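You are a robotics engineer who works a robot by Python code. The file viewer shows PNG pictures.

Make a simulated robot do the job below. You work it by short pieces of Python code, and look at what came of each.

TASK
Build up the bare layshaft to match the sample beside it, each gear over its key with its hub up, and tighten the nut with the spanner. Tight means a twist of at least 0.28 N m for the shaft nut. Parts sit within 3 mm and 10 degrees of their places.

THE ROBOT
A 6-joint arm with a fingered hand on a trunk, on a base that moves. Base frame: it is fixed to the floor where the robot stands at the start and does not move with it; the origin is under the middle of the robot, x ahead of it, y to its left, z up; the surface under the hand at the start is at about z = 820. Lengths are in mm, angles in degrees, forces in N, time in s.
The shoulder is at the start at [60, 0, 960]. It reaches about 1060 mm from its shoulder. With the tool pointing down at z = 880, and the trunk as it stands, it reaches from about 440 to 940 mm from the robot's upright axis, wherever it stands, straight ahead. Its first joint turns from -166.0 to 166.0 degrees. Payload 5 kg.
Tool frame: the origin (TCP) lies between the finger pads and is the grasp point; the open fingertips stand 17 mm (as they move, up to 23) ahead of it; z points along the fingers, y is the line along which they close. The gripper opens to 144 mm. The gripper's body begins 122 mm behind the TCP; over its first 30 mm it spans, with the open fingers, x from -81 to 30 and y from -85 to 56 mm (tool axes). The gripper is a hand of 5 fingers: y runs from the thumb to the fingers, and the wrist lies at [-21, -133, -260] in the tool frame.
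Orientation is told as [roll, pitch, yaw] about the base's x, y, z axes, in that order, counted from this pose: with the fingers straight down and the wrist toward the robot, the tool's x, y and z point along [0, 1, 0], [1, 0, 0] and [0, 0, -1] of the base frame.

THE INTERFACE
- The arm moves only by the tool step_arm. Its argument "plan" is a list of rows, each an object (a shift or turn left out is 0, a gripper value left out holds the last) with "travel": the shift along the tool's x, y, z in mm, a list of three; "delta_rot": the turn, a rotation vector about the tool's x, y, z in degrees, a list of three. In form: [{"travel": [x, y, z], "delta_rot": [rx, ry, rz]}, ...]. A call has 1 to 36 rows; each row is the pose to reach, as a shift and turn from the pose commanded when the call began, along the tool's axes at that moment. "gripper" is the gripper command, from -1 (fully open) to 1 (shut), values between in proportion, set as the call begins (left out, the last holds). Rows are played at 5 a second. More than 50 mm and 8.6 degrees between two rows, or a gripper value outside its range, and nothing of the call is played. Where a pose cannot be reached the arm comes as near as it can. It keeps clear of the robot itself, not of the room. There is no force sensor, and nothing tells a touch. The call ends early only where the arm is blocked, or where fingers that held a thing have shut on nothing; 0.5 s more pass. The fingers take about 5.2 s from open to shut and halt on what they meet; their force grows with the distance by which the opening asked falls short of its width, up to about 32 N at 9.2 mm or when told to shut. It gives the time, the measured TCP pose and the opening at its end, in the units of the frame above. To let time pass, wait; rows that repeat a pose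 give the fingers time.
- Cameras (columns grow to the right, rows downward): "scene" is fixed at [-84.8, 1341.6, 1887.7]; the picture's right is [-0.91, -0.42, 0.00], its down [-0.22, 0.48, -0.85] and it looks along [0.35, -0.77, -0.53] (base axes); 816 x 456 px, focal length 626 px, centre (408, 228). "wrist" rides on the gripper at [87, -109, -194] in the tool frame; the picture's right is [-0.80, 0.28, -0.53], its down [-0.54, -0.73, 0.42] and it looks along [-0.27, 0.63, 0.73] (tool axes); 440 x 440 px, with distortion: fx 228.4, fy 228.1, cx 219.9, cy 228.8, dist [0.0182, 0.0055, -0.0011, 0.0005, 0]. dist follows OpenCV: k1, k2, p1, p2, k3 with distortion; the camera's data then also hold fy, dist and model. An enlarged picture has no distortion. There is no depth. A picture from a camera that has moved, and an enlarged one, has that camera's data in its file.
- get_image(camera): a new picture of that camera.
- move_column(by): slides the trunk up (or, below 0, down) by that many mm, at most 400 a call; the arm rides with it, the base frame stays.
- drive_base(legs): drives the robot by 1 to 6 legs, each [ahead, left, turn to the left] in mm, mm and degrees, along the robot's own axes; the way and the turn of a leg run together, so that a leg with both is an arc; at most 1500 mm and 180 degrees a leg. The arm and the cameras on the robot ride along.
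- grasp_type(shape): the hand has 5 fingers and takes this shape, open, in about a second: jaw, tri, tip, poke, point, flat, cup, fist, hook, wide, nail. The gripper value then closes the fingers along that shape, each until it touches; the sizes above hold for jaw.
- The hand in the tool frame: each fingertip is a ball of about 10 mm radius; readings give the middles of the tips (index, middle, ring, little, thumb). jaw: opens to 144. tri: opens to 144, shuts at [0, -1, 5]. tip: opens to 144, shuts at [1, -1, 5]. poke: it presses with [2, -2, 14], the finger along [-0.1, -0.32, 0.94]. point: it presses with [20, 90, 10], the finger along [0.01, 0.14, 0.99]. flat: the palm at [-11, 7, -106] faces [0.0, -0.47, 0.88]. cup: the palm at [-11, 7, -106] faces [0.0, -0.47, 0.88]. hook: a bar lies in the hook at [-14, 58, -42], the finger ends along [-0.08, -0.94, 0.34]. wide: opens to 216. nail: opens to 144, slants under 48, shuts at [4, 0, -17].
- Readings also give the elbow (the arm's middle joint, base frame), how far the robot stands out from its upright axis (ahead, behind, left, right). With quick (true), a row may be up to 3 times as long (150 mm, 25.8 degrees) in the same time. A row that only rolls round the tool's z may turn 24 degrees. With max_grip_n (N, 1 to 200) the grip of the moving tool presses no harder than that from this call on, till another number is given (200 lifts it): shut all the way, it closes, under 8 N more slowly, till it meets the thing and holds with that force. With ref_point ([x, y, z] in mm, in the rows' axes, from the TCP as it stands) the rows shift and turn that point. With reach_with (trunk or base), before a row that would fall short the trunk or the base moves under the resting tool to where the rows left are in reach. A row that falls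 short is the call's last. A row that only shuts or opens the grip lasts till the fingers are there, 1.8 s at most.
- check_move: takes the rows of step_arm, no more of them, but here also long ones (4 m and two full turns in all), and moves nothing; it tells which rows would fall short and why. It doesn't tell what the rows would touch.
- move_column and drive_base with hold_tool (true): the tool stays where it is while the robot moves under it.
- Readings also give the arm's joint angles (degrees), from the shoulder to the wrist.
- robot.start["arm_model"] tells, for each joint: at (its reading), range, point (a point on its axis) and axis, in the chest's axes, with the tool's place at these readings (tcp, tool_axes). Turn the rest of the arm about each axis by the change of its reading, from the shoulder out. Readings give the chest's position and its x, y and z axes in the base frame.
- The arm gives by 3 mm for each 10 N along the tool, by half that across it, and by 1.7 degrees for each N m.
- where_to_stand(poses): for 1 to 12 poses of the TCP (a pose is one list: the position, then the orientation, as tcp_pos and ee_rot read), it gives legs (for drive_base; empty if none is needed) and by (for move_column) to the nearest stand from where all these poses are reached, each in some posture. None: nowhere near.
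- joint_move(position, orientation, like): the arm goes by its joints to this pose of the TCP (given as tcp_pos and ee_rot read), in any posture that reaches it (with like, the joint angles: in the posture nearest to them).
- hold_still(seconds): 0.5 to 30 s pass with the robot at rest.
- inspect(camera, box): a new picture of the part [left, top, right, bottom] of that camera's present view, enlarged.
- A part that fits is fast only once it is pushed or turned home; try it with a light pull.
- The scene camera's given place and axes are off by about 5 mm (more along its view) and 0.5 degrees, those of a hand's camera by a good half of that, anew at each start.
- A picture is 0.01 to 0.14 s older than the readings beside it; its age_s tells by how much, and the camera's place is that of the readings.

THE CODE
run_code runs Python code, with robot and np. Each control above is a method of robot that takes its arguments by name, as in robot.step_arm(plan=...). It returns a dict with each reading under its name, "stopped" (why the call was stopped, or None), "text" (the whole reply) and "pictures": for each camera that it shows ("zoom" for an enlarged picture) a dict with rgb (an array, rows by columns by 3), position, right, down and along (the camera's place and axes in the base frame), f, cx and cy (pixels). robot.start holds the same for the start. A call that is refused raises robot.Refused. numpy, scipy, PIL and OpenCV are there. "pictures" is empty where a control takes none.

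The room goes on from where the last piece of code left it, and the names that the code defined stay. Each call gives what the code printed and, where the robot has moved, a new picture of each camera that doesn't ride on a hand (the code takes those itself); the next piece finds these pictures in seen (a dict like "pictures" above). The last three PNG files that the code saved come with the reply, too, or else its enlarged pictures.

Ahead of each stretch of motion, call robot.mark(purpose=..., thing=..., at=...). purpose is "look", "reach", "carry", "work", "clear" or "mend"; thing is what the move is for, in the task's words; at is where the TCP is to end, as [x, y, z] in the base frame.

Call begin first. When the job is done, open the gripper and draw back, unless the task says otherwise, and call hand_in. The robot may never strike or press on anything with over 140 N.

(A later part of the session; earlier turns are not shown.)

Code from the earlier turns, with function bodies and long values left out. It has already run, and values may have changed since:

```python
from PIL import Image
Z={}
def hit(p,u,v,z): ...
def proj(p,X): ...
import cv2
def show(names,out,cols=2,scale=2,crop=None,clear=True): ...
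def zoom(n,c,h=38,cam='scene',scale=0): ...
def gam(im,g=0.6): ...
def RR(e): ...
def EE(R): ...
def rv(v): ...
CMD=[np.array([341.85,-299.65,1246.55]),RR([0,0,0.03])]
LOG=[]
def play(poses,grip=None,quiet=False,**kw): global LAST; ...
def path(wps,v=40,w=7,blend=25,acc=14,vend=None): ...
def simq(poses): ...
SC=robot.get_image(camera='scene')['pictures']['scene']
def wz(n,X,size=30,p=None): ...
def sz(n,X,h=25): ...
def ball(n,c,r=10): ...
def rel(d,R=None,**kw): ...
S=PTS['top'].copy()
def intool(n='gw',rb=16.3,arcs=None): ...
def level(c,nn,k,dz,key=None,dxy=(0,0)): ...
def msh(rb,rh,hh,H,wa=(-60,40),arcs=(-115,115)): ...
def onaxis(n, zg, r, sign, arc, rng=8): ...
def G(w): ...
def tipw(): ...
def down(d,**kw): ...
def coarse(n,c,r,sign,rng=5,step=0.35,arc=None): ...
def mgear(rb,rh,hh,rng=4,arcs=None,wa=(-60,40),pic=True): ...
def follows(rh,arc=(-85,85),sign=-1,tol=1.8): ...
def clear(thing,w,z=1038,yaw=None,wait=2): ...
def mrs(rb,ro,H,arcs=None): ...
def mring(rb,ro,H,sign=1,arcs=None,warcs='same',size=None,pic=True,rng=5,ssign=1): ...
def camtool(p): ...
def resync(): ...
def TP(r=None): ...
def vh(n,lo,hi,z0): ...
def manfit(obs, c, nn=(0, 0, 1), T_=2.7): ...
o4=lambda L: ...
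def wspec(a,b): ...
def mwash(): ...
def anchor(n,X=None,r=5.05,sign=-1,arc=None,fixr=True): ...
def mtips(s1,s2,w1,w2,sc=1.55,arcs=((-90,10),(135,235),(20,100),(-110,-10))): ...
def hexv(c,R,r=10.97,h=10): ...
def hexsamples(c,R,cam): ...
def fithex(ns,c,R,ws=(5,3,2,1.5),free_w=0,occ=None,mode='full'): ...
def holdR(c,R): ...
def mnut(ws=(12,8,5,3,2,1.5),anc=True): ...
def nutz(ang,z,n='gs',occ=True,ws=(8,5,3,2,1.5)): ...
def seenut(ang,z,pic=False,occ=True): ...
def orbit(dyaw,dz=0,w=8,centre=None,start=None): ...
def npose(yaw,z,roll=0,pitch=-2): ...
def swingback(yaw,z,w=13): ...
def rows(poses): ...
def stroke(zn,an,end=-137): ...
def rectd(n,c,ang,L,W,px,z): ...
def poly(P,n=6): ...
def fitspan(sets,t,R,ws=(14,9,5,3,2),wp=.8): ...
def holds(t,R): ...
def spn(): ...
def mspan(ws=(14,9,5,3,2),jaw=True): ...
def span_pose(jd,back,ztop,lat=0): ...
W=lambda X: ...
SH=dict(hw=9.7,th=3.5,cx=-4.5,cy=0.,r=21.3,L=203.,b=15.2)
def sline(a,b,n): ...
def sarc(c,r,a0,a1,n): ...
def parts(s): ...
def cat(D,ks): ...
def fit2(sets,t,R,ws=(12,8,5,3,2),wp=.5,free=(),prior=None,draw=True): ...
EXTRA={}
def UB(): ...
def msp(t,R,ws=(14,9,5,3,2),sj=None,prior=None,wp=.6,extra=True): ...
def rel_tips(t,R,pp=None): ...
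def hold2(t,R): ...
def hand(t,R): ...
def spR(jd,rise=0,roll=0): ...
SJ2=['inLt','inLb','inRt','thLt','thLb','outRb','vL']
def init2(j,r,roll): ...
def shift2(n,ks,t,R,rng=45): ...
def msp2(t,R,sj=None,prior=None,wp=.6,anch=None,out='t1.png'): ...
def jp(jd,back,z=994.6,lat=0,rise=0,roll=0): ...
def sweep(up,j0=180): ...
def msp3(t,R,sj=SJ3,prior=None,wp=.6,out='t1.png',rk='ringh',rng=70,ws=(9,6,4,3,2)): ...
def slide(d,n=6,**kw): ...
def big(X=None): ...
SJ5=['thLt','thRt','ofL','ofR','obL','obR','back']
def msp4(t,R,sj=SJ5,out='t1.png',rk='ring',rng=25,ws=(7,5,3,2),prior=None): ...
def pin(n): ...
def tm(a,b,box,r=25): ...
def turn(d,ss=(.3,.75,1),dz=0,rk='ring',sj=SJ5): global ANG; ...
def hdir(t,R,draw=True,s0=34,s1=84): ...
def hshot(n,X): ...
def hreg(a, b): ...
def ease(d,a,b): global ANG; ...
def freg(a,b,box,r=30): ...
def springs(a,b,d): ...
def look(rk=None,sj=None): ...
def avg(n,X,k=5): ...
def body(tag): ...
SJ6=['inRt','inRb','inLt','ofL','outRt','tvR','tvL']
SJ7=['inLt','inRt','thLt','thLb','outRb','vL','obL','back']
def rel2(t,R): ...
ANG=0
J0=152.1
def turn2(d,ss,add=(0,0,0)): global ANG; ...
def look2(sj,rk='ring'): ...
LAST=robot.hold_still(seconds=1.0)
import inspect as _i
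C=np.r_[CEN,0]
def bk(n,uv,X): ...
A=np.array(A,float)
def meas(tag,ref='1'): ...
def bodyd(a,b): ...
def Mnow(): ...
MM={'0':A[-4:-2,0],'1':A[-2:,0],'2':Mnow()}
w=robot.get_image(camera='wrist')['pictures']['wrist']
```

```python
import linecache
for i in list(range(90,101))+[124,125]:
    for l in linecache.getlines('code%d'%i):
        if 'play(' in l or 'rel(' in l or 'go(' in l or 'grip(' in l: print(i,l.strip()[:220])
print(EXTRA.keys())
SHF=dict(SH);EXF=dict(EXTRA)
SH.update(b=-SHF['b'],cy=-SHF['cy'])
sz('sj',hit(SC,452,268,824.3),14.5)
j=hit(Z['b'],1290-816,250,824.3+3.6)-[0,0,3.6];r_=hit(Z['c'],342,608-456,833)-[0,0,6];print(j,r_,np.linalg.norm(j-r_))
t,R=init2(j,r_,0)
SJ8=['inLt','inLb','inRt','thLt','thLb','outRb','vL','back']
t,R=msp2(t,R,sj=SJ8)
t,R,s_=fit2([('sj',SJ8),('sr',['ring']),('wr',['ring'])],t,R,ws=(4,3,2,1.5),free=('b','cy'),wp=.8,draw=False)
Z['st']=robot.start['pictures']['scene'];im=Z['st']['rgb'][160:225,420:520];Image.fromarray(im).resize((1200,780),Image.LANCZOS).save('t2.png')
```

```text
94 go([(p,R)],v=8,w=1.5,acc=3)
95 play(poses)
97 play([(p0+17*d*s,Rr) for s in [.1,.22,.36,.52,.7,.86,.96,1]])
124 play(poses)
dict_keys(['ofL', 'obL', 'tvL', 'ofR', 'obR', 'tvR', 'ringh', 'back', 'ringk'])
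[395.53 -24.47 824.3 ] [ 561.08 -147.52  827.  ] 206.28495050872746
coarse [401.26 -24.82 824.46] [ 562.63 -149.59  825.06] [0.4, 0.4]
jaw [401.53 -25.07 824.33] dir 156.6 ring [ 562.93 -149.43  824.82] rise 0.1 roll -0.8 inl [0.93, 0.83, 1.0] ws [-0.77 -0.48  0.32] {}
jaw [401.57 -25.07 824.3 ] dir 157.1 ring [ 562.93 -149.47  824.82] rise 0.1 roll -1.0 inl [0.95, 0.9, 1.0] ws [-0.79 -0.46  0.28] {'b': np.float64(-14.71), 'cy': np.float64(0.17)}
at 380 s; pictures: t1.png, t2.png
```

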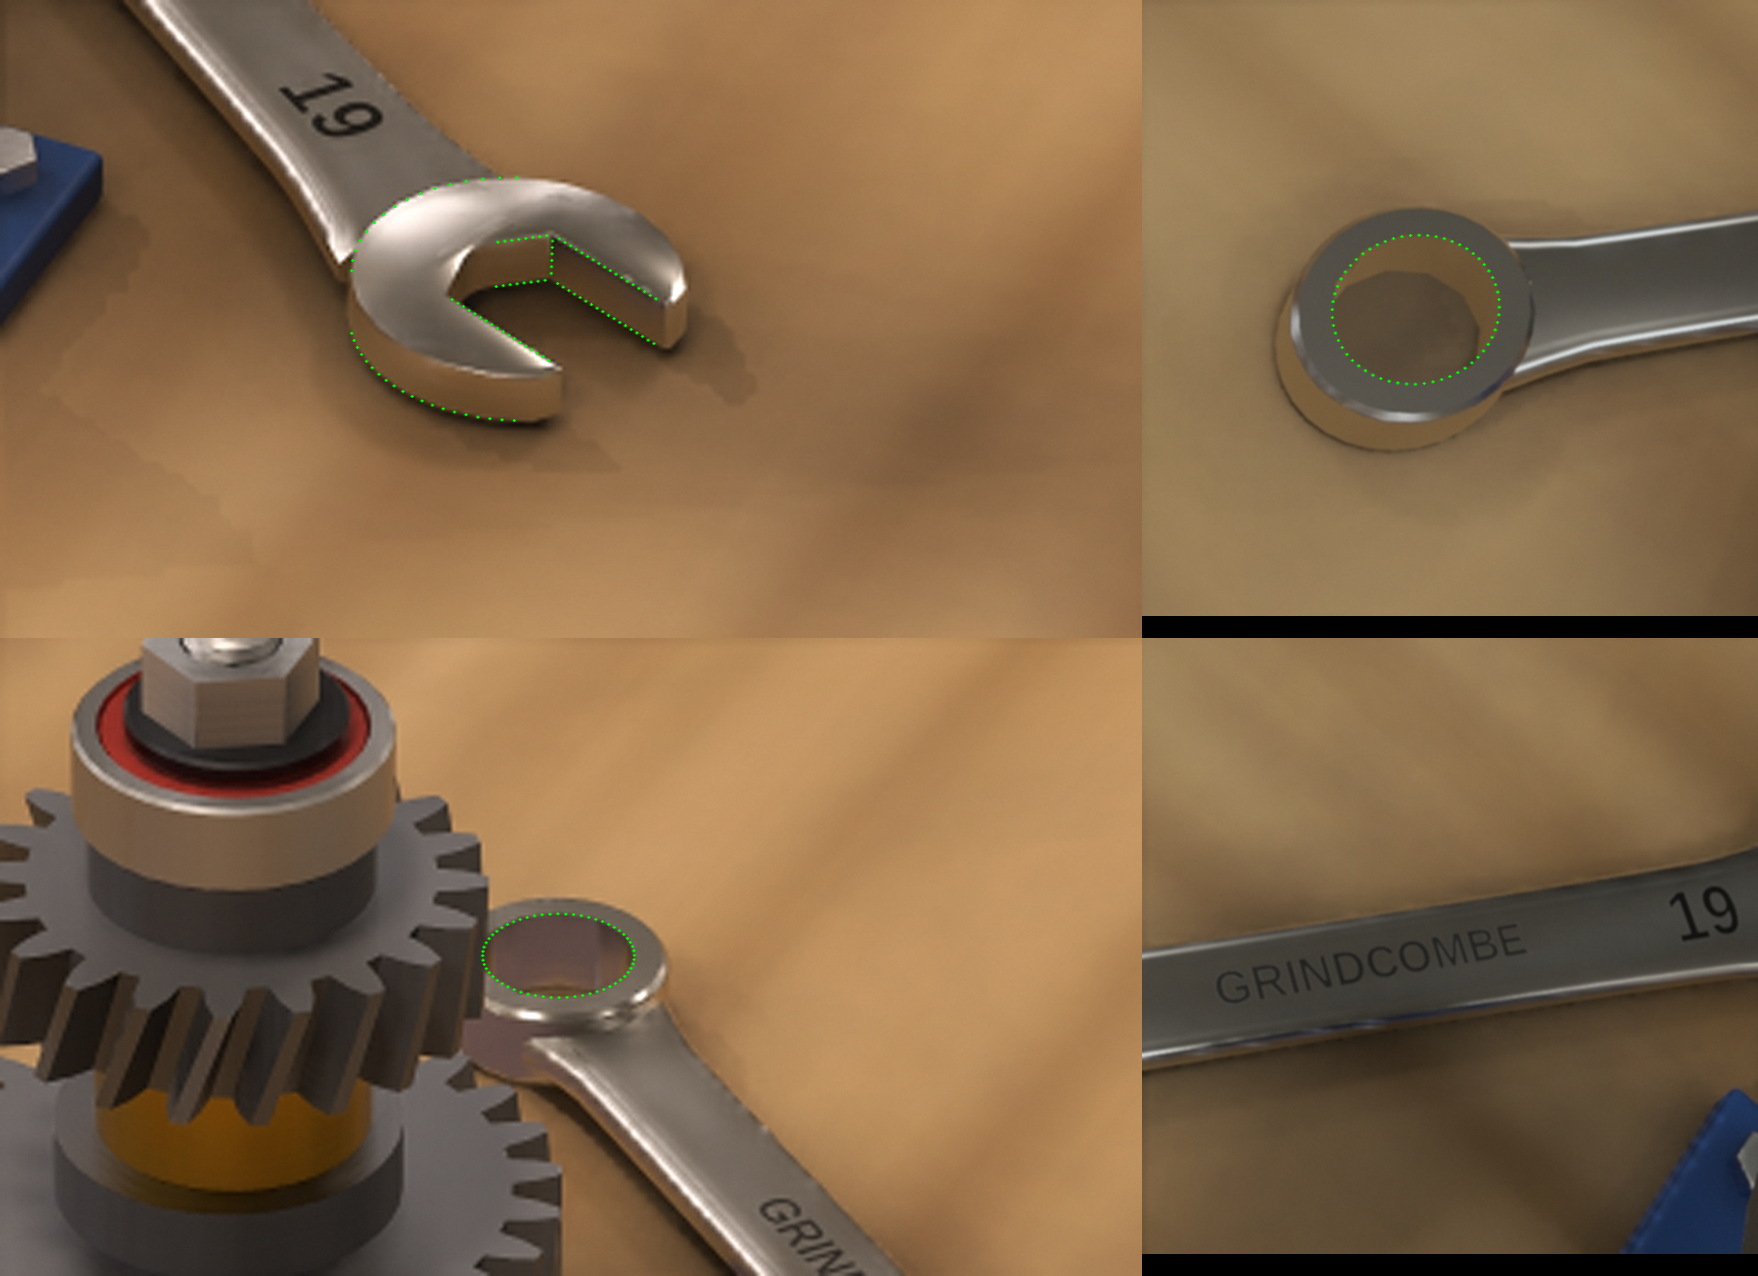

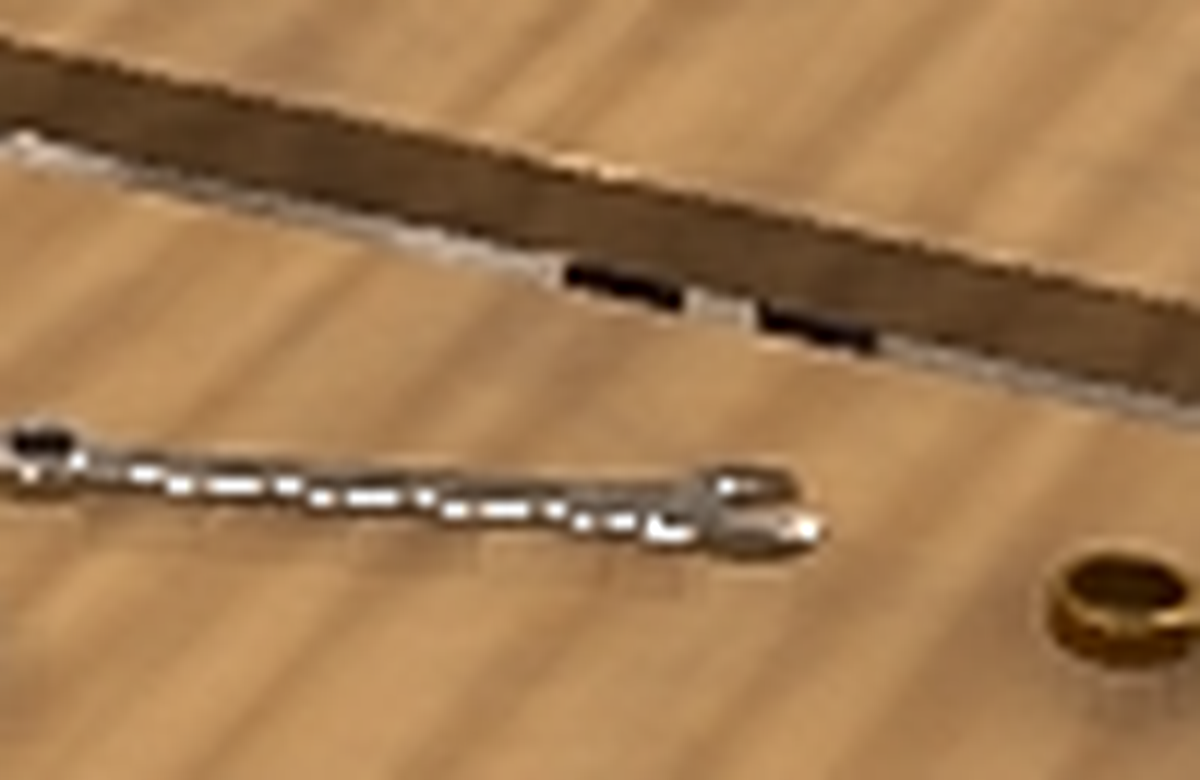

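```python
SH.update(b=-14.6,cy=0.0);tA,RA_=t.copy(),R.copy()
am=robot.start['arm_model'];print(am)
zoom('a',(375,155),52)
p,R_=TP()
pts=np.array([[0,0,0],[-21,-133,-260],[-43,-126,-187],[87,-109,-194]])@R_.T+p
print(proj(Z['a'],pts));im=Z['a']['rgb'].copy()
for q in proj(Z['a'],pts):cv2.circle(im,(int(q[0]),int(q[1])),3,(0,255,0),-1)
Image.fromarray(im).resize((1632,912),Image.LANCZOS).save('t1.png')
```

```text
{'at': [65.07, -8.05, 0.0, 75.78, -5.04, 115.09, -95.42], 'range': [[-164.0, 164.0], [-84.0, 118.0], [0.0, 0.0], [2.0, 147.0], [-164.0, 164.0], [-164.0, 164.0], [-172.0, 172.0]], 'point': [[59.9, 0.2, -171.4], [59.9, 0.3, 0.2], [53.7, 13.8, 105.3], [55.4, 10.2, 356.0], [100.3, -86.5, 442.0], [209.1, -320.6, 547.8], [251.3, -320.7, 491.9]], 'axis': [[0.0001, -0.0003, -1.0], [0.9068, 0.4216, -0.0001], [0.0, 0.0, 0.0], [0.9068, 0.4216, -0.0001], [0.3901, -0.839, 0.3793], [0.9895, -0.0822, 0.1193], [0.6018, -0.0005, -0.7987]], 'slides': [False, False, False, False, False, False, False], 'tcp': [342.5, -299.5, 287.6], 'tool_axes': [[0.0004, 1.0, -0.0004], [1.0, -0.0004, 0.0], [0.0, -0.0004, -1.0]]}
[[574.31 442.05]
 [288.5  107.05]
 [314.68 231.05]
 [389.66 119.64]]
at 380 s; pictures: t1.png
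```

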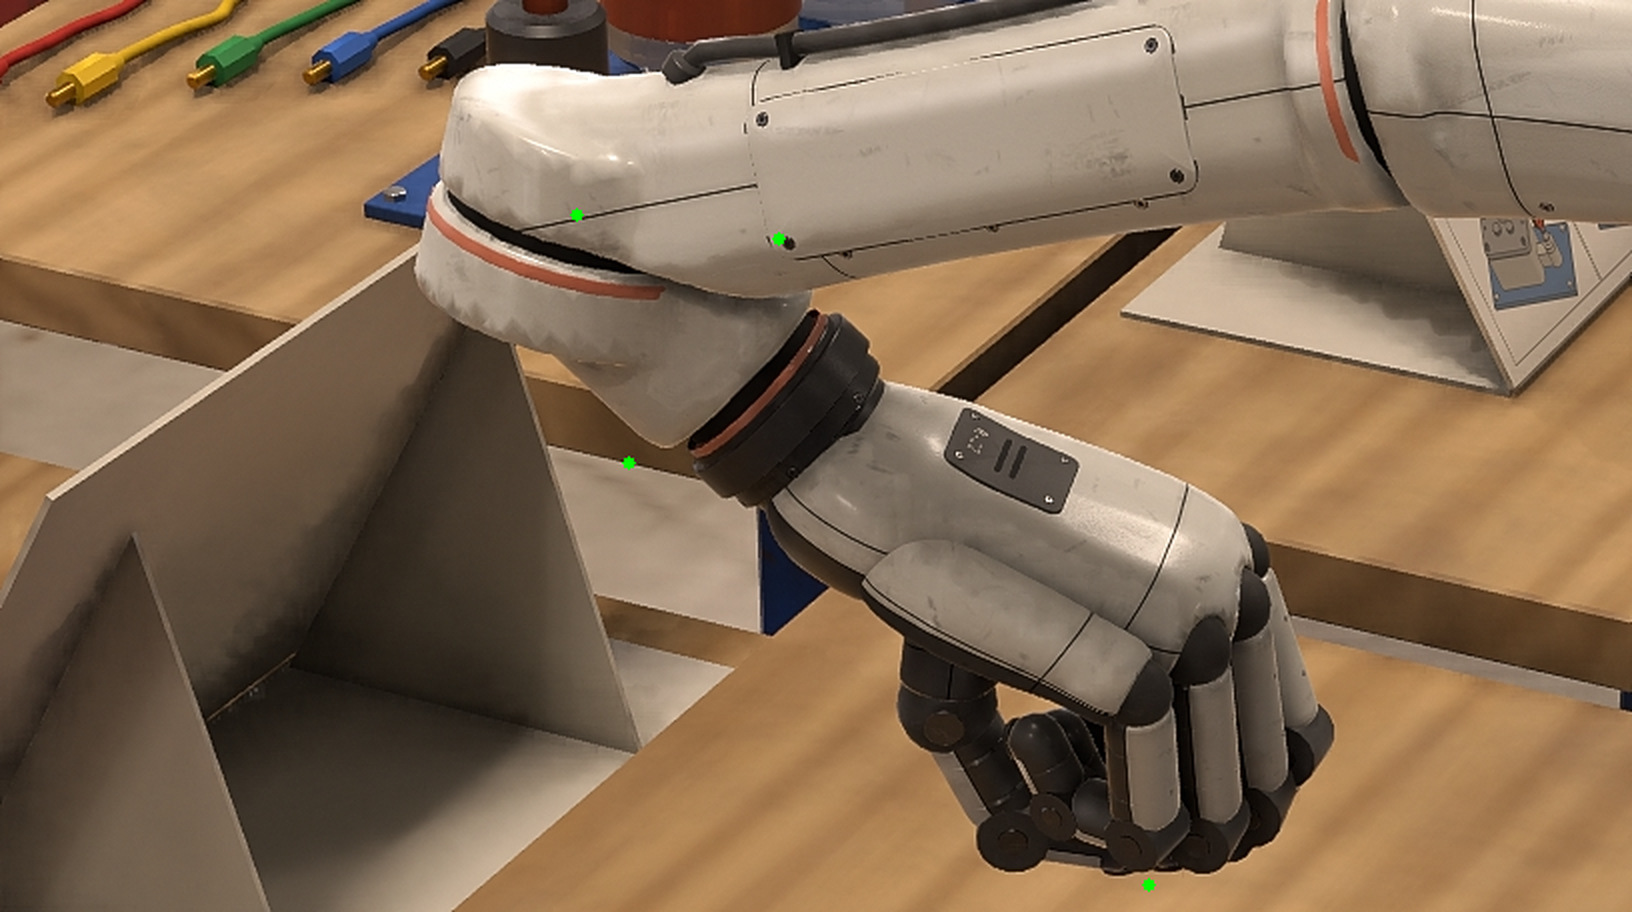

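```python
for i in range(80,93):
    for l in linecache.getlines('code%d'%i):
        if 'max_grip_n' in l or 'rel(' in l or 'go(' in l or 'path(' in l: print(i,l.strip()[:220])
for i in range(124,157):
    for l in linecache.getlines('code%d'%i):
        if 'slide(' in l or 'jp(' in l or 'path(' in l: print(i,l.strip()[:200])
CAPS=[((-21,-133,-260),(-21,-65,-170),37),((-21,-133,-260),(-21,-133,-260),50),((-21,-55,-157),(-55,20,-85),28),((-21,-55,-157),(5,30,-90),28),((-62,30,-75),(-58,25,-35),15),((-58,25,-35),(-55,-12,-45),15),((0,-45,-110),(0,-45,-110),30),((3,-62,-60),(1,-58,-18),16),((87,-109,-194),(87,-109,-194),35)]
STK=[(6,998,1003.5),(11,988,998.2),(19,962,987),(33,940,962),(19,915,940),(43,895,915),(53,845,875),(25,826,895)]
def clr(poses):
    best=(999,)
    for k,(p,R_) in enumerate(poses):
        for n,(a,b,r) in enumerate(CAPS):
            X=np.linspace(a,b,15)@R_.T+p;rr=np.linalg.norm(X[:,:2]-S[:2],axis=1)
            for R0,z0,z1 in STK:
                d=(np.hypot((rr-R0).clip(0),np.maximum(z0-X[:,2],X[:,2]-z1).clip(0))-r).min()
                if d<best[0]:best=(round(d,1),k,n,R0)
    return best
def gpose(j,az,along,z,pitch=-2,lat=0,skew=-1.5):
    Rg=RR([0,pitch,az-90+skew]);u=np.array([np.cos(np.radians(az)),np.sin(np.radians(az)),0])
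    p=np.array(j)+u*along+Rg[:,1]*lat-Rg@np.array([3.7,-1.6,-8.]);p[2]=z;return p,Rg
u=RA_@UB();AZ=np.degrees(np.arctan2(u[1],u[0]));print(AZ)
P1=gpose(tA,AZ,142,838,-3)
po=path([([533,-98,975],RR([2,-6,-152])),(P1[0]+[0,0,50],P1[1]),P1],v=35,w=7,blend=40)
simq(po+[gpose(tA,AZ,142,817.5,-3)]);print(clr(po),clr([gpose(tA,AZ,142,817.5,-3)]),clr([gpose(tA,AZ,103,816)]),clr([gpose(tA,AZ-12,103,816)]),P1[0])
for p,R_ in po:print(p.round(),EE(R_).round(),clr([(p,R_)]))
```

```text
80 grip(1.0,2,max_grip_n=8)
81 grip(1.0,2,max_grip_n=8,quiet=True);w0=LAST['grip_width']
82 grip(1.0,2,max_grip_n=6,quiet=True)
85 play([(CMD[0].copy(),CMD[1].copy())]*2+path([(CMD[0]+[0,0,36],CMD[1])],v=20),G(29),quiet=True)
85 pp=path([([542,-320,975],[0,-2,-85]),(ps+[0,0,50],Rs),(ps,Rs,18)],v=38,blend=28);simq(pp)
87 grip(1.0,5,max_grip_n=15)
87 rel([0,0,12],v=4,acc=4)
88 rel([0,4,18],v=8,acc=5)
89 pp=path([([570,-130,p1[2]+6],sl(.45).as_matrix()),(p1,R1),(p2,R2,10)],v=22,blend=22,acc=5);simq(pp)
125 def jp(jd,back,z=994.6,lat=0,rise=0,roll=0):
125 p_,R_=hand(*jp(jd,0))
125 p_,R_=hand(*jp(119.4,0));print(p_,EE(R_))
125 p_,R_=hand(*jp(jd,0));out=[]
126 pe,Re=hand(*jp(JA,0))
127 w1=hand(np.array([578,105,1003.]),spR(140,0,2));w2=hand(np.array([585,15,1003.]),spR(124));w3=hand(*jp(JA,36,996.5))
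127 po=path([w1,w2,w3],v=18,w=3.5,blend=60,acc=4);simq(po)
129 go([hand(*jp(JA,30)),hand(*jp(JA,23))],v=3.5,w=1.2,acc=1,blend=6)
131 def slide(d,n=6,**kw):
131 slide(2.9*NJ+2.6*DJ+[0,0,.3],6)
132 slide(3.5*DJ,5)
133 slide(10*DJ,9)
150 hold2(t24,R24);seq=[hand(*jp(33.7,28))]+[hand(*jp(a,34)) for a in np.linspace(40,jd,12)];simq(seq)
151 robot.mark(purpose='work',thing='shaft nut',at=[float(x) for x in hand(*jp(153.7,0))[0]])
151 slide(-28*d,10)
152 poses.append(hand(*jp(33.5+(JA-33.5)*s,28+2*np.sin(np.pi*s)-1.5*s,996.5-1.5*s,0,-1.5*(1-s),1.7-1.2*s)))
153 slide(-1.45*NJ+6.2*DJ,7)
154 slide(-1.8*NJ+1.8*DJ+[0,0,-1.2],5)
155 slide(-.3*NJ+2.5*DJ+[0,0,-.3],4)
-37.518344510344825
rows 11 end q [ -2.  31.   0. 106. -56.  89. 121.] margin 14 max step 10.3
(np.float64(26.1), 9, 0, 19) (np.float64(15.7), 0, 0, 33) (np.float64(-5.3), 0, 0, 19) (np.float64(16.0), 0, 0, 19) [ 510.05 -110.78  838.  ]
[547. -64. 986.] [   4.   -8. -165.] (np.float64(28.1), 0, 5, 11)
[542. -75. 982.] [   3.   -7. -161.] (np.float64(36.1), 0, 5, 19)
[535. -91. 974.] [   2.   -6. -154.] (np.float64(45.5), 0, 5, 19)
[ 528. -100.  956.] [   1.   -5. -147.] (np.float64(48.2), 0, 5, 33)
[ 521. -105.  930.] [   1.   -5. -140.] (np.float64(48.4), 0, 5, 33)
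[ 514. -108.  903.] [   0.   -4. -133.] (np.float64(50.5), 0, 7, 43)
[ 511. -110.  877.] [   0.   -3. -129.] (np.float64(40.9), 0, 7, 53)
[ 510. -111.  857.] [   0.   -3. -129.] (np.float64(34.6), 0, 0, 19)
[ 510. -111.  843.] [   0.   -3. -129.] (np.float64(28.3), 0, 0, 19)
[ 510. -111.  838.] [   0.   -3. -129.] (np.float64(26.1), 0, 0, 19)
at 380 s; pictures: none, as the robot has not moved
```

```python
robot.mark(purpose='mend',thing='spanner',at=list(map(float,gpose(tA,AZ-15,103,816)[0])))
play(po,G(30),max_grip_n=200)
t,R=tA,RA_
g=t+R@UB()*142
wz('wr',t+R@(UB()*SH['L']+[0,0,7]),36);wz('wh',g,45);zoom('a',(402,222),36);sz('sh',g+[0,0,10],14.5)
Z['wr']['draw']=[(proj(Z['wr'],cat(parts(SH),['ring'])[0]@R.T+t),None)]
Z['wh']['draw']=[(proj(Z['wh'],t+np.linspace(100,180,30)[:,None]*(R@UB())+[0,0,3]),None)]
for t_ in tipw():ball('wh',t_)
show(['a','wr','sh','wh'],'t1.png',2,1.3);rel_tips(t,R)
```

```text
t 382.2 tcp [509.4, -110.8, 837.8] [0.0, -3.0, -129.1] err [-0.65 -0.02 -0.2 ] [ 0.    0.   -0.08] w 30.0 
  tips [[3.4, 26.7, -16.3], [2.5, -26.6, -18.0]] world [[495.8, -133.0, 855.5], [528.7, -91.0, 854.4]] q [-2, 29, 0, 106, -57, 91, 119]
tips in handle axes [[39.1, -28.4, 30.5], [39.5, 25.0, 30.4]]
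at 382 s; pictures: scene, t1.png
```

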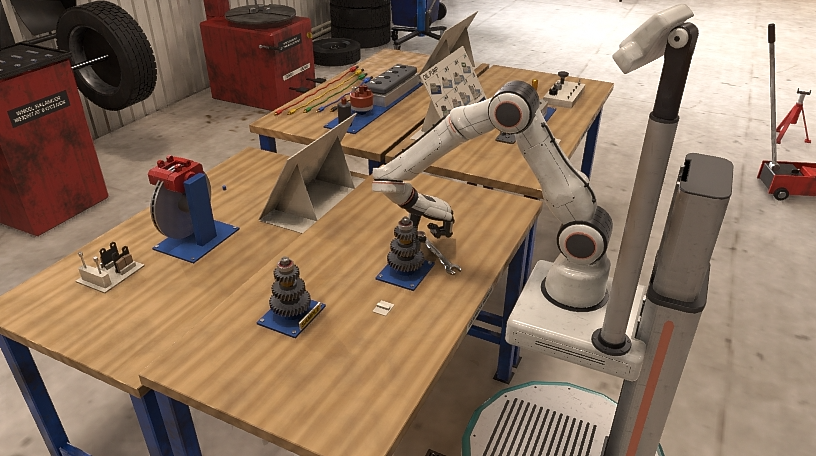

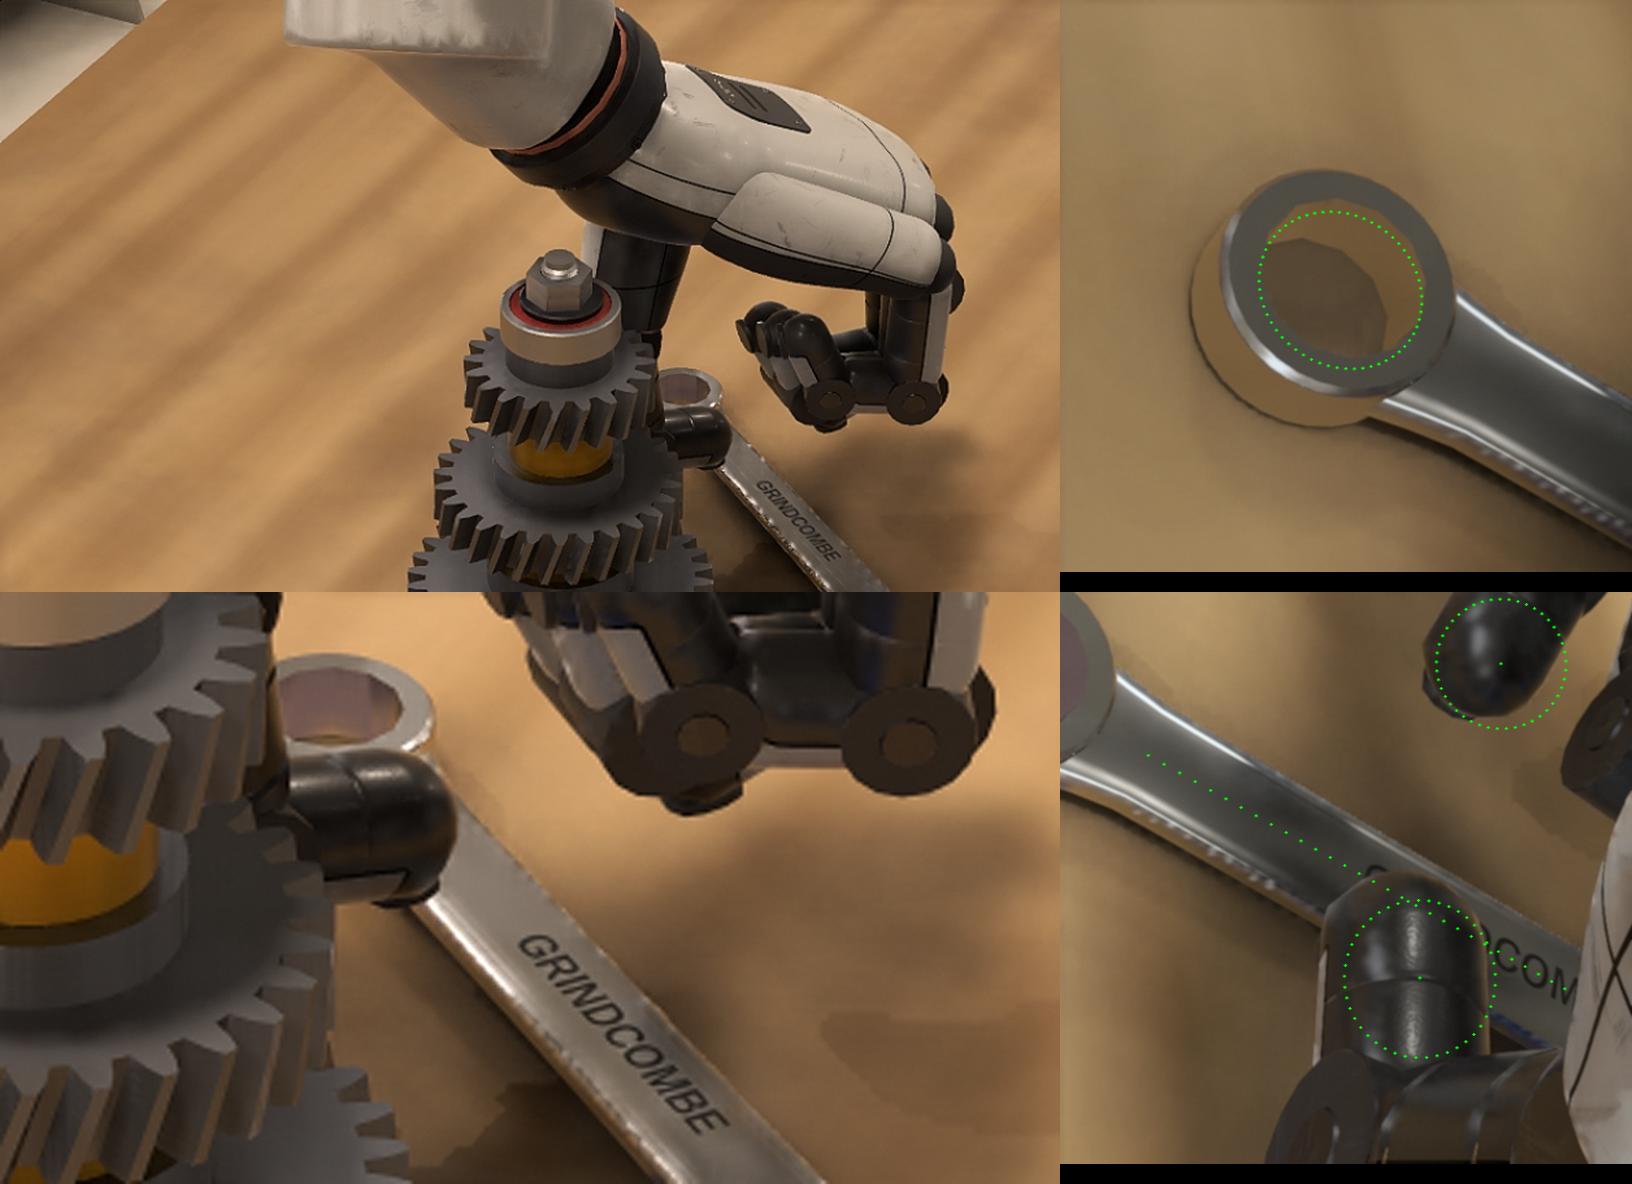

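```python
seq=[gpose(tA,AZ,142,z,-3,l) for z,l in((835,.5),(829,2),(823,3.5),(819.3,5),(817.8,7))]
seq+=[gpose(tA,AZ-15*s,142,817.8,-3,8) for s in (.04,.14,.3,.48,.66,.82,.93,.99,1)]
simq(seq);print(clr(seq))
play(seq)
t,R=init2(tA,tA+SH['L']*np.array([np.cos(np.radians(AZ-15)),np.sin(np.radians(AZ-15)),.008]),0)
wz('wr',t+R@(UB()*SH['L']+[0,0,6]),45);wz('wh',t+R@UB()*142,45);zoom('a',(432,235),40);sz('sj',t,14.5)
Z['wr']['draw']=[(proj(Z['wr'],cat(parts(SH),['ring'])[0]@R.T+t),None)]
Z['sj']['draw']=[(proj(Z['sj'],cat(dict(parts(SH),**EXTRA),SJ8)[0]@R.T+t),None)]
show(['a','wr','sj','wh'],'t1.png',2,1.3)
```

```text
rows 14 end q [  4.  31.   0. 106. -53.  92. 126.] margin 40 max step 0.9
(np.float64(19.4), 3, 0, 33)
t 385.9 tcp [479.1, -140.5, 816.3] [0.1, -3.1, -144.0] err [ 1.4   0.13 -1.5 ] [-0.14  0.02  0.02] w 30.9 
  tips [[3.4, 26.7, -16.3], [2.5, -26.6, -18.0]] world [[460.2, -158.4, 834.0], [502.8, -126.3, 832.8]] q [4, 31, 0, 106, -52, 92, 126]
at 386 s; pictures: scene, t1.png
```

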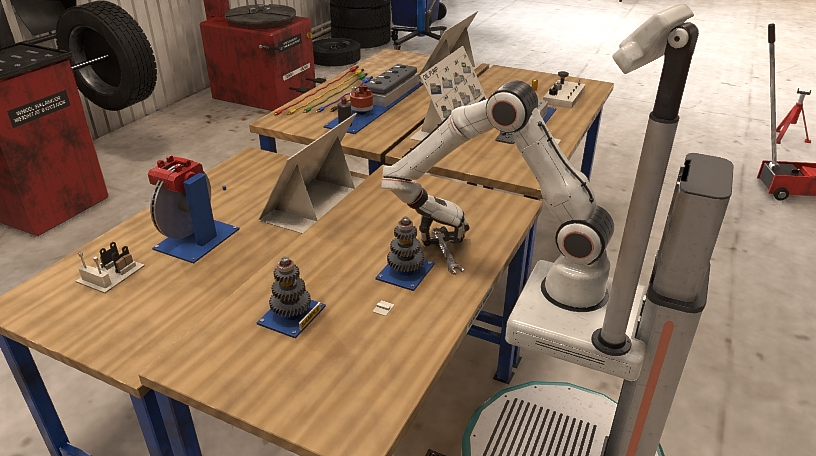

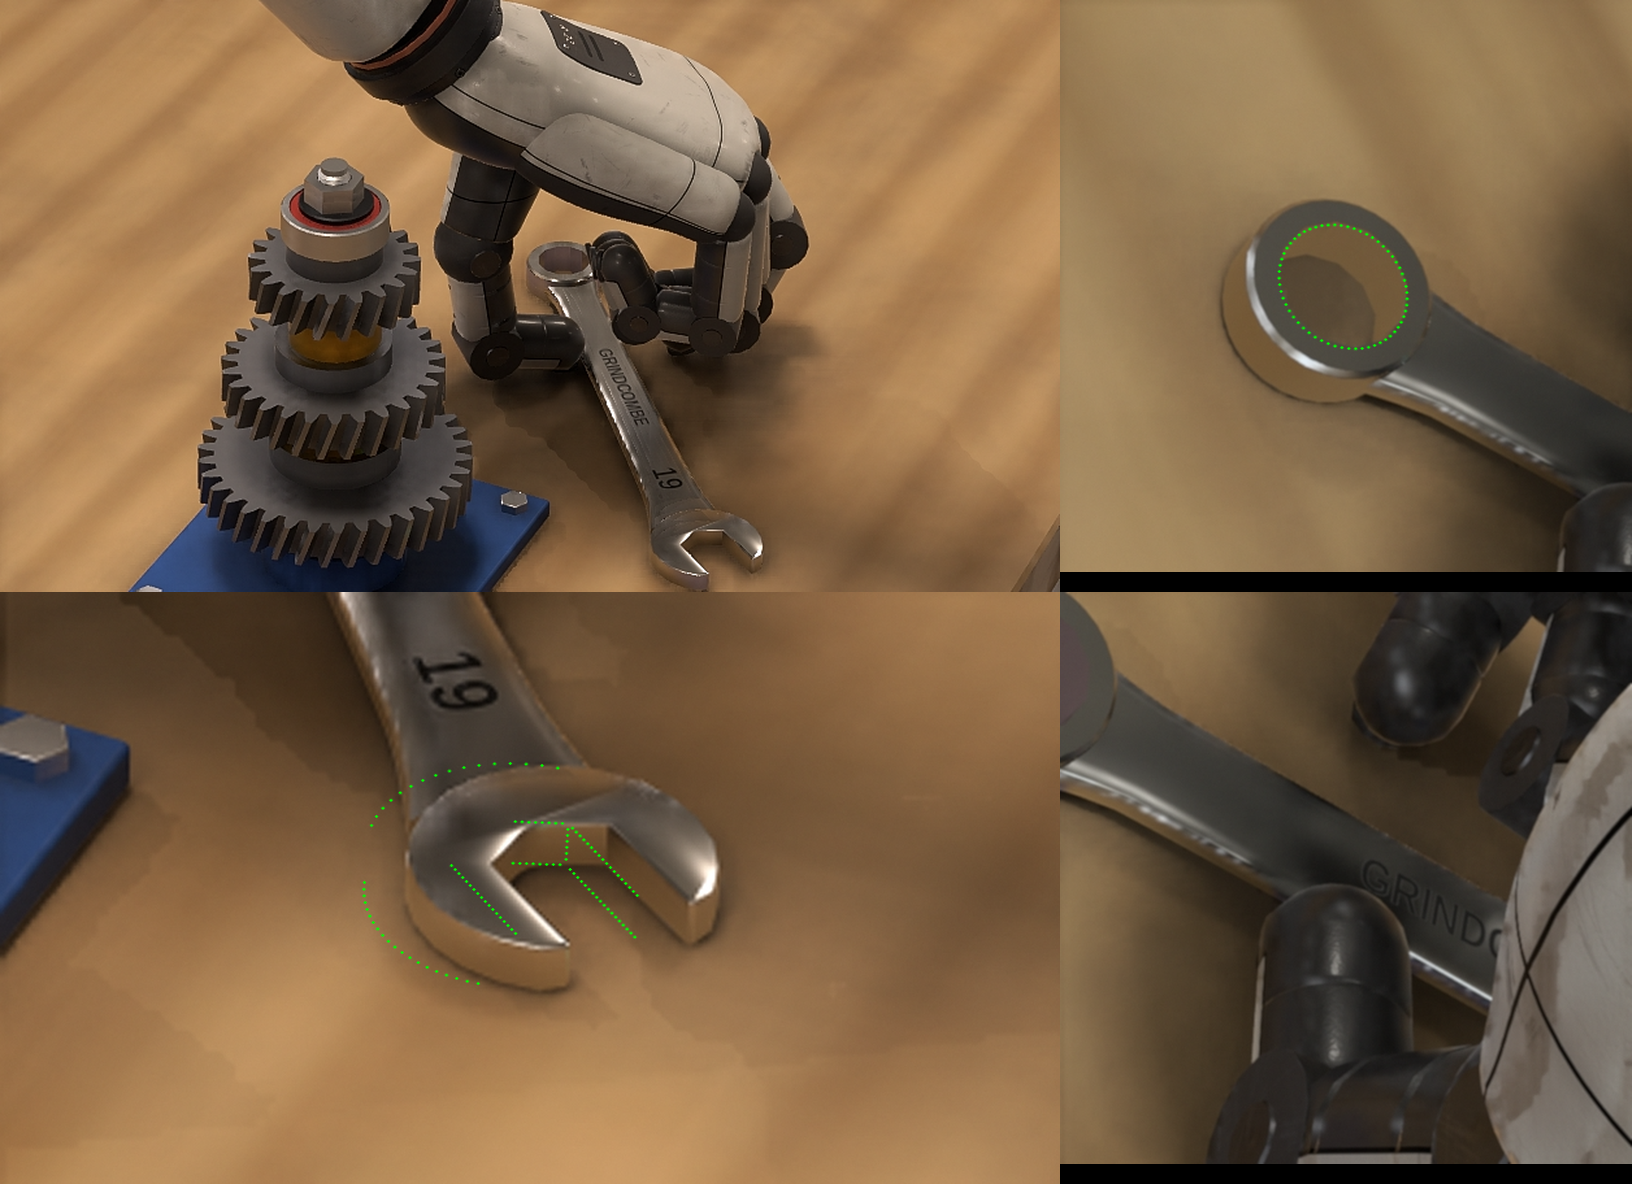

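```python
t,R=msp2(t,R,sj=SJ8,prior=lambda t_,R_:[(t_[2]-824)*1.,((t_+R_@UB()*SH['L'])[2]-826.2)*.5]);rel_tips(t,R)
tB,RB=t.copy(),R.copy();u=RB@UB();AZ2=np.degrees(np.arctan2(u[1],u[0]))
ref=gpose(tB,AZ2,142,817.8,-3);d0=(CMD[0]-ref[0])@ref[1];print(AZ2,d0)
seq=[gpose(tB,AZ2,a,z,pt,l) for a,z,pt,l in((141,819,-3,d0[1]-2),(136,821,-3,3),(127,822,-2.8,1),(117,822,-2.6,0),(109,821.5,-2.4,0),(104.5,820,-2.3,0),(103,818,-2.3,0),(103,816.8,-2.3,0),(103,816.3,-2.3,0))]
simq(seq);c=clr(seq);print(c)
if c[0]>15 and abs(d0[1]-8)<3 and abs(AZ2+53)<3:
    play(seq,G(26))
    t,R=msp2(t,R,sj=SJ8,prior=lambda t_,R_:[(t_[2]-824)*1.,((t_+R_@UB()*SH['L'])[2]-826.2)*.5]);rel_tips(tB,RB)
    g=tB+RB@UB()*103;sz('s1',g+[0,0,5],14.5);Z['s1']['rgb']=gam(Z['s1']['rgb'],.6);pin('pd');show(['s1','pd'],'t2.png',2,1.5)
```

```text
coarse [396.56 -28.82 823.15] [ 524.81 -187.3   824.93] [0.09, 0.09]
jaw [396.28 -27.79 823.92] dir 143.5 ring [ 524.32 -186.27  825.51] rise 0.4 roll -0.5 inl [0.97, 0.95, 0.88] ws [ 0.6  -0.97 -0.19] {}
tips in handle axes [[39.1, -33.6, 10.1], [40.9, 19.7, 9.5]]
-51.06286156355119 [0.85 5.63 0.3 ]
rows 9 end q [  0.  27.   0. 111. -50.  90. 129.] margin 36 max step 1.3
(np.float64(20.7), 8, 0, 19)
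t 387.9 tcp [457.5, -105.2, 815.1] [-0.1, -2.3, -142.5] err [ 0.27  0.94 -1.2 ] [0.08 0.06 0.06] w 24.6 
  tips [[3.9, 23.1, -14.7], [2.8, -25.3, -17.8]] world [[442.0, -122.0, 830.7], [479.8, -91.6, 831.9]] q [0, 28, 0, 111, -50, 89, 129]
coarse [396.08 -28.85 823.28] [ 521.38 -189.63  824.66] [0.22, 0.22]
jaw [395.78 -27.93 823.95] dir 142.5 ring [ 520.87 -188.75  825.61] rise 0.5 roll -0.7 inl [0.97, 0.57, 0.97] ws [ 0.9  -0.39 -0.4 ] {}
tips in handle axes [[0.6, -24.5, 7.0], [0.8, 24.0, 8.6]]
at 388 s; pictures: scene, t1.png, t2.png
```

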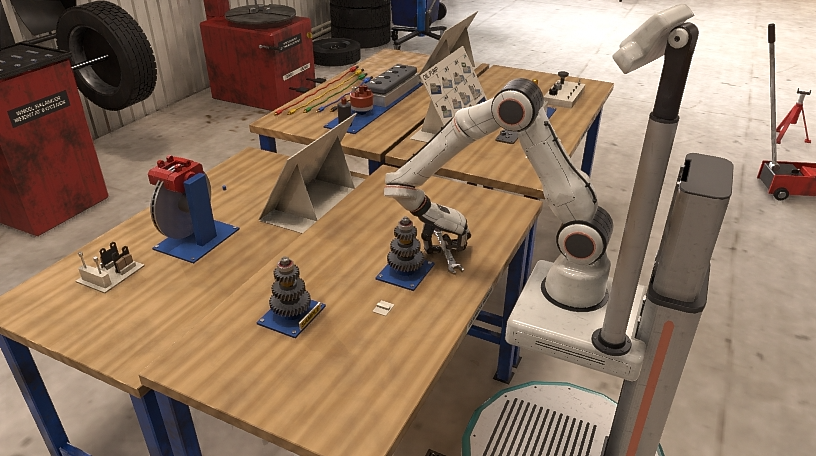

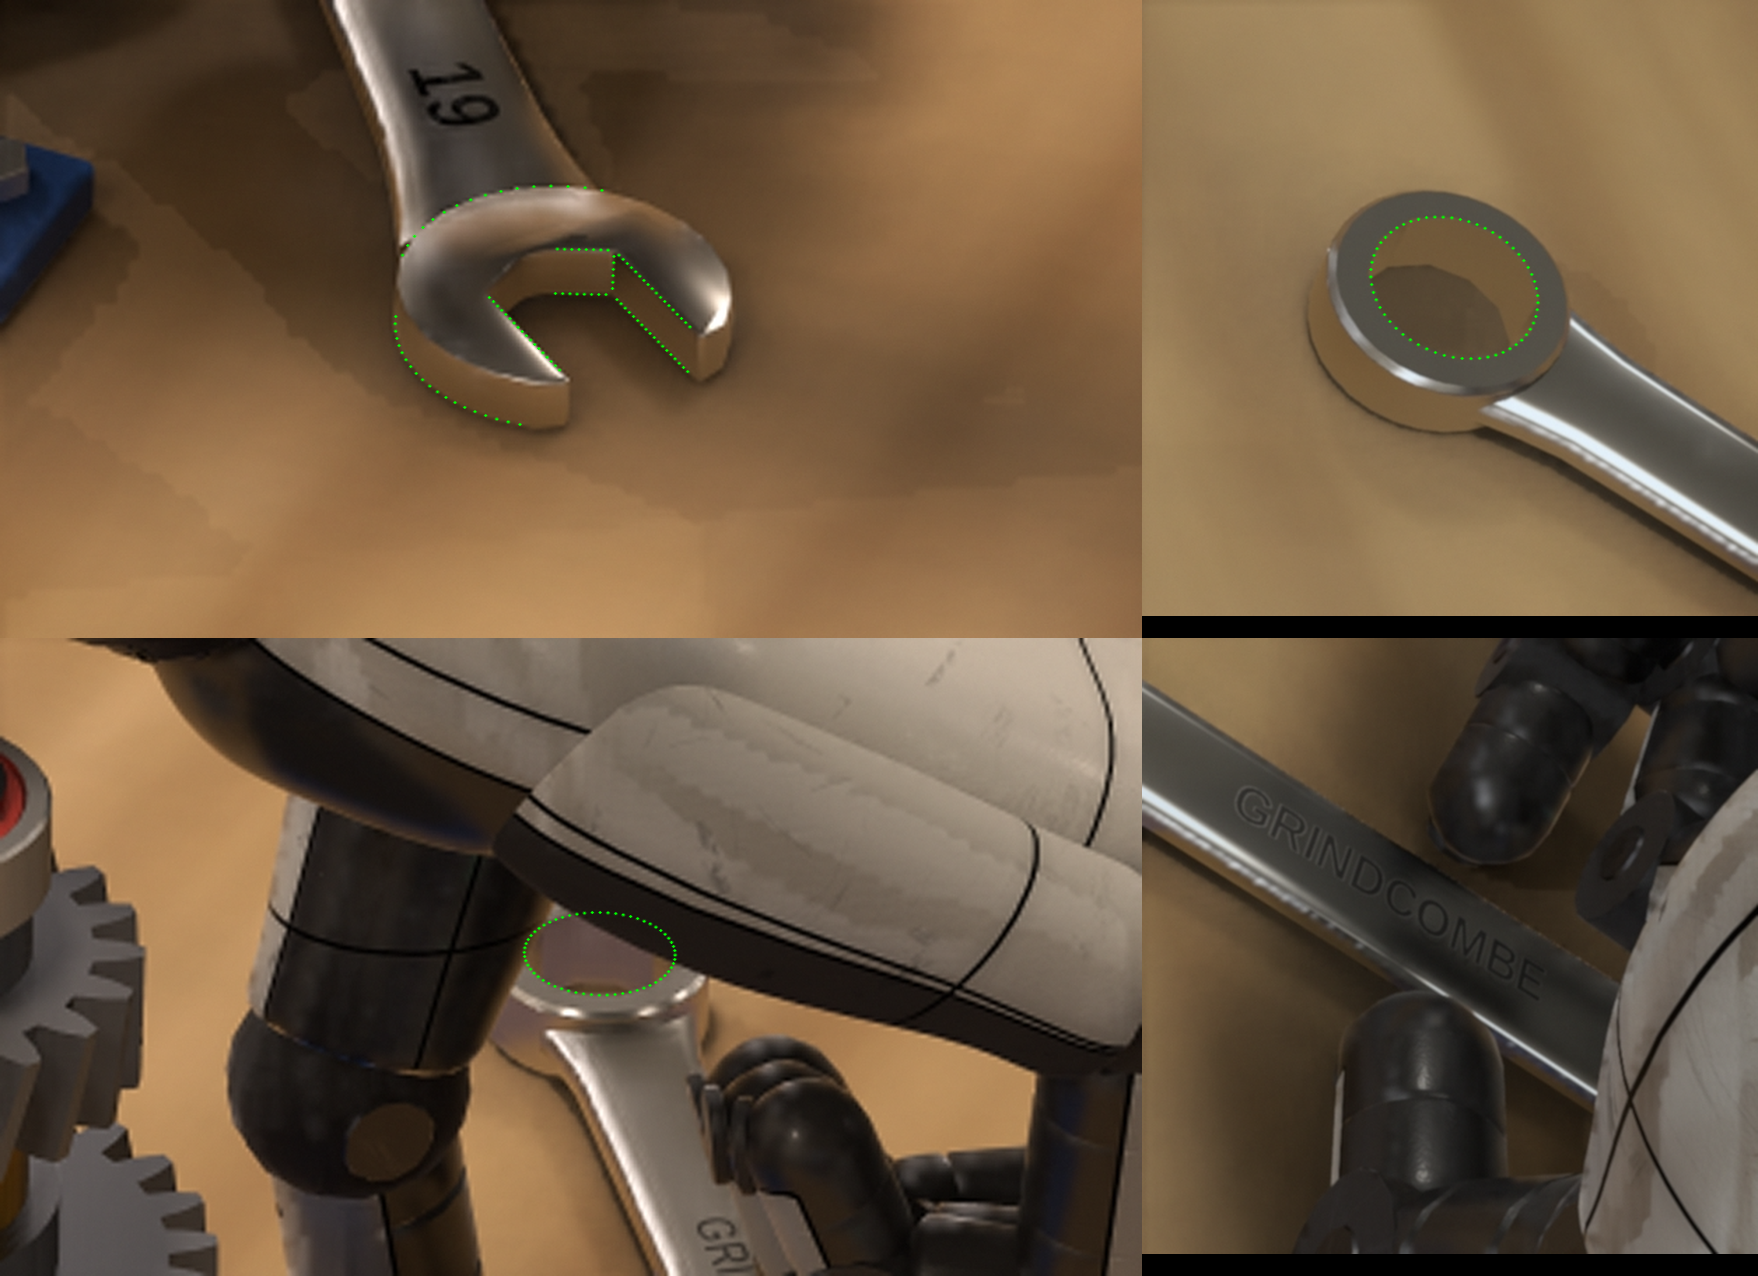

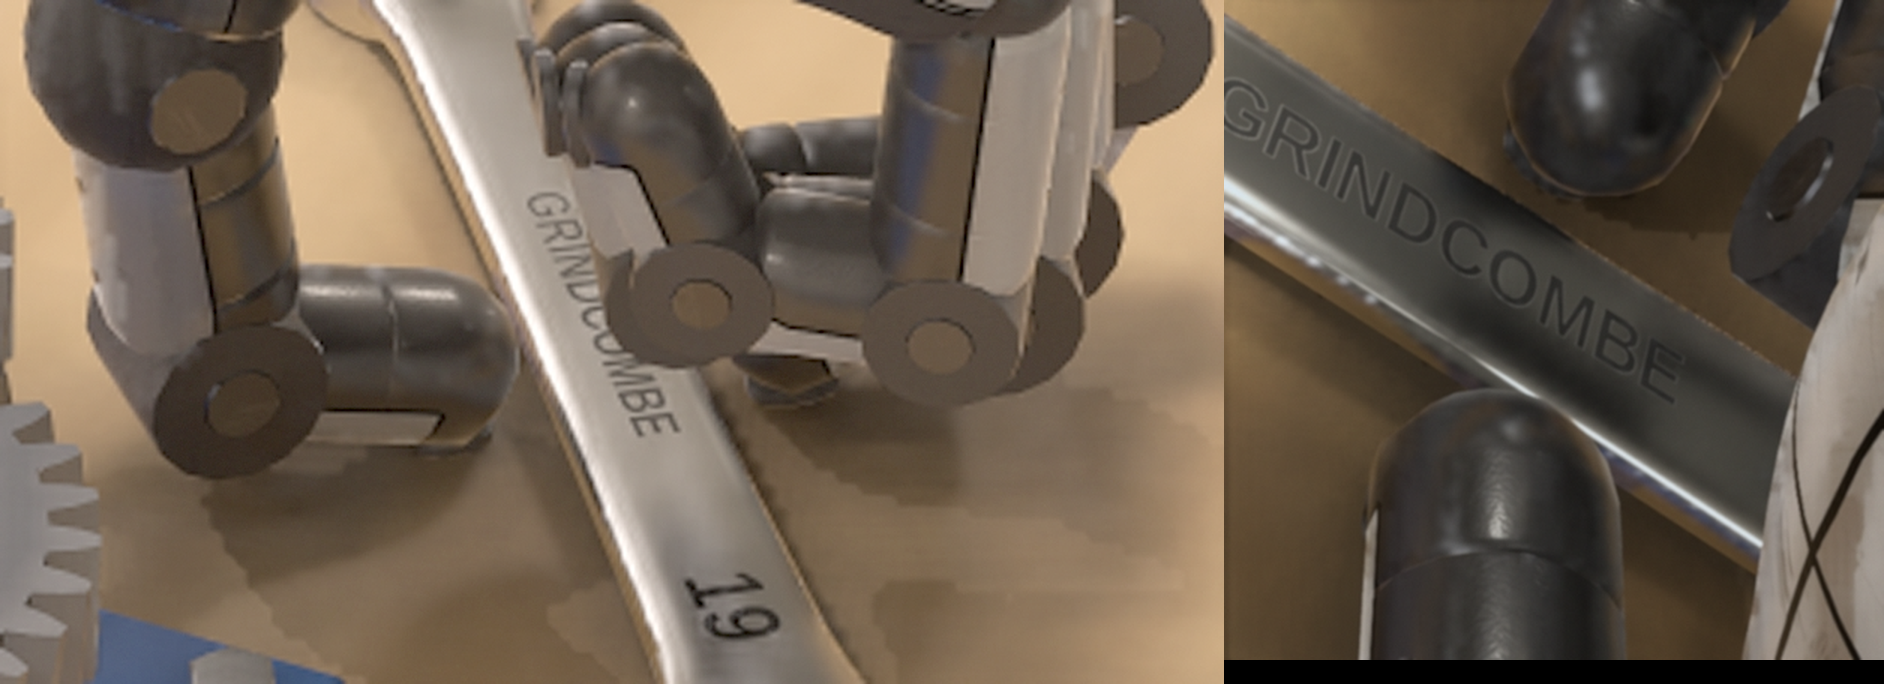

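```python
tB,RB=t.copy(),R.copy();u=RB@UB();AZ2=np.degrees(np.arctan2(u[1],u[0]))
PG=gpose(tB,AZ2,103,816.3,-2.4,-.5,skew=-1.0);print(PG[0]-CMD[0])
play([PG]*5,1.0,max_grip_n=15)
pin('pd');sz('s1',g+[0,0,5],14.5)
t,R=msp2(tB,RB,sj=SJ8,prior=lambda t_,R_:[(t_[2]-824)*1.]);rel_tips(t,R);hold2(t,R)
if 8<LAST['grip_width']<14:
    rel([0,-2,20],v=5,acc=3)
    t,R=msp2(*spn(),sj=SJ8);rel_tips(t,R)
pin('pe');sz('s2',g+[0,0,25],14.5)
for n in('s1','s2','pd','pe'):Z[n]['rgb']=gam(Z[n]['rgb'],.6)
show(['s1','pd','s2','pe'],'t2.png',2,1.4)
```

```text
[-1.58 -0.99  0.  ]
t 389.2 tcp [457.0, -105.9, 816.5] [-0.1, -2.2, -142.9] err [1.35 1.23 0.2 ] [ 0.2  -0.1   0.22] w 12.8 
  tips [[3.9, 15.0, -15.5], [2.6, -19.8, -18.3]] world [[447.9, -117.7, 832.6], [474.9, -95.6, 834.0]] q [0, 28, 0, 111, -50, 90, 129]
coarse [396.66 -29.33 822.75] [ 522.02 -190.16  824.08] [0.21, 0.21]
jaw [396.26 -27.9  823.77] dir 142.5 ring [ 521.42 -188.67  825.32] rise 0.4 roll -0.8 inl [0.96, 0.6, 0.97] ws [ 1.17 -0.76 -0.28] {}
tips in handle axes [[0.7, -16.3, 7.6], [0.0, 18.6, 9.5]]
t 390.9 tcp [456.1, -107.9, 835.9] [-0.2, -2.2, -142.9] err [ 0.45  1.23 -0.4 ] [ 0.28 -0.04  0.21] w 9.8 
  tips [[4.1, 14.8, -15.5], [4.2, -19.1, -18.7]] world [[447.3, -119.8, 851.9], [474.5, -99.4, 853.8]] q [1, 25, 0, 111, -51, 92, 127]
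coarse [399.74 -28.74 845.01] [ 515.72 -196.26  835.48] [1.54, 1.54]
jaw [401.42 -27.85 846.33] dir 138.7 ring [ 515.73 -196.16  835.31] rise -3.1 roll 7.4 inl [0.77, 0.8, 1.0] ws [ 0.22  0.31 -0.32] {}
tips in handle axes [[-0.0, -13.1, 13.4], [-1.6, 20.8, 10.7]]
at 391 s; pictures: scene, t1.png, t2.png
```

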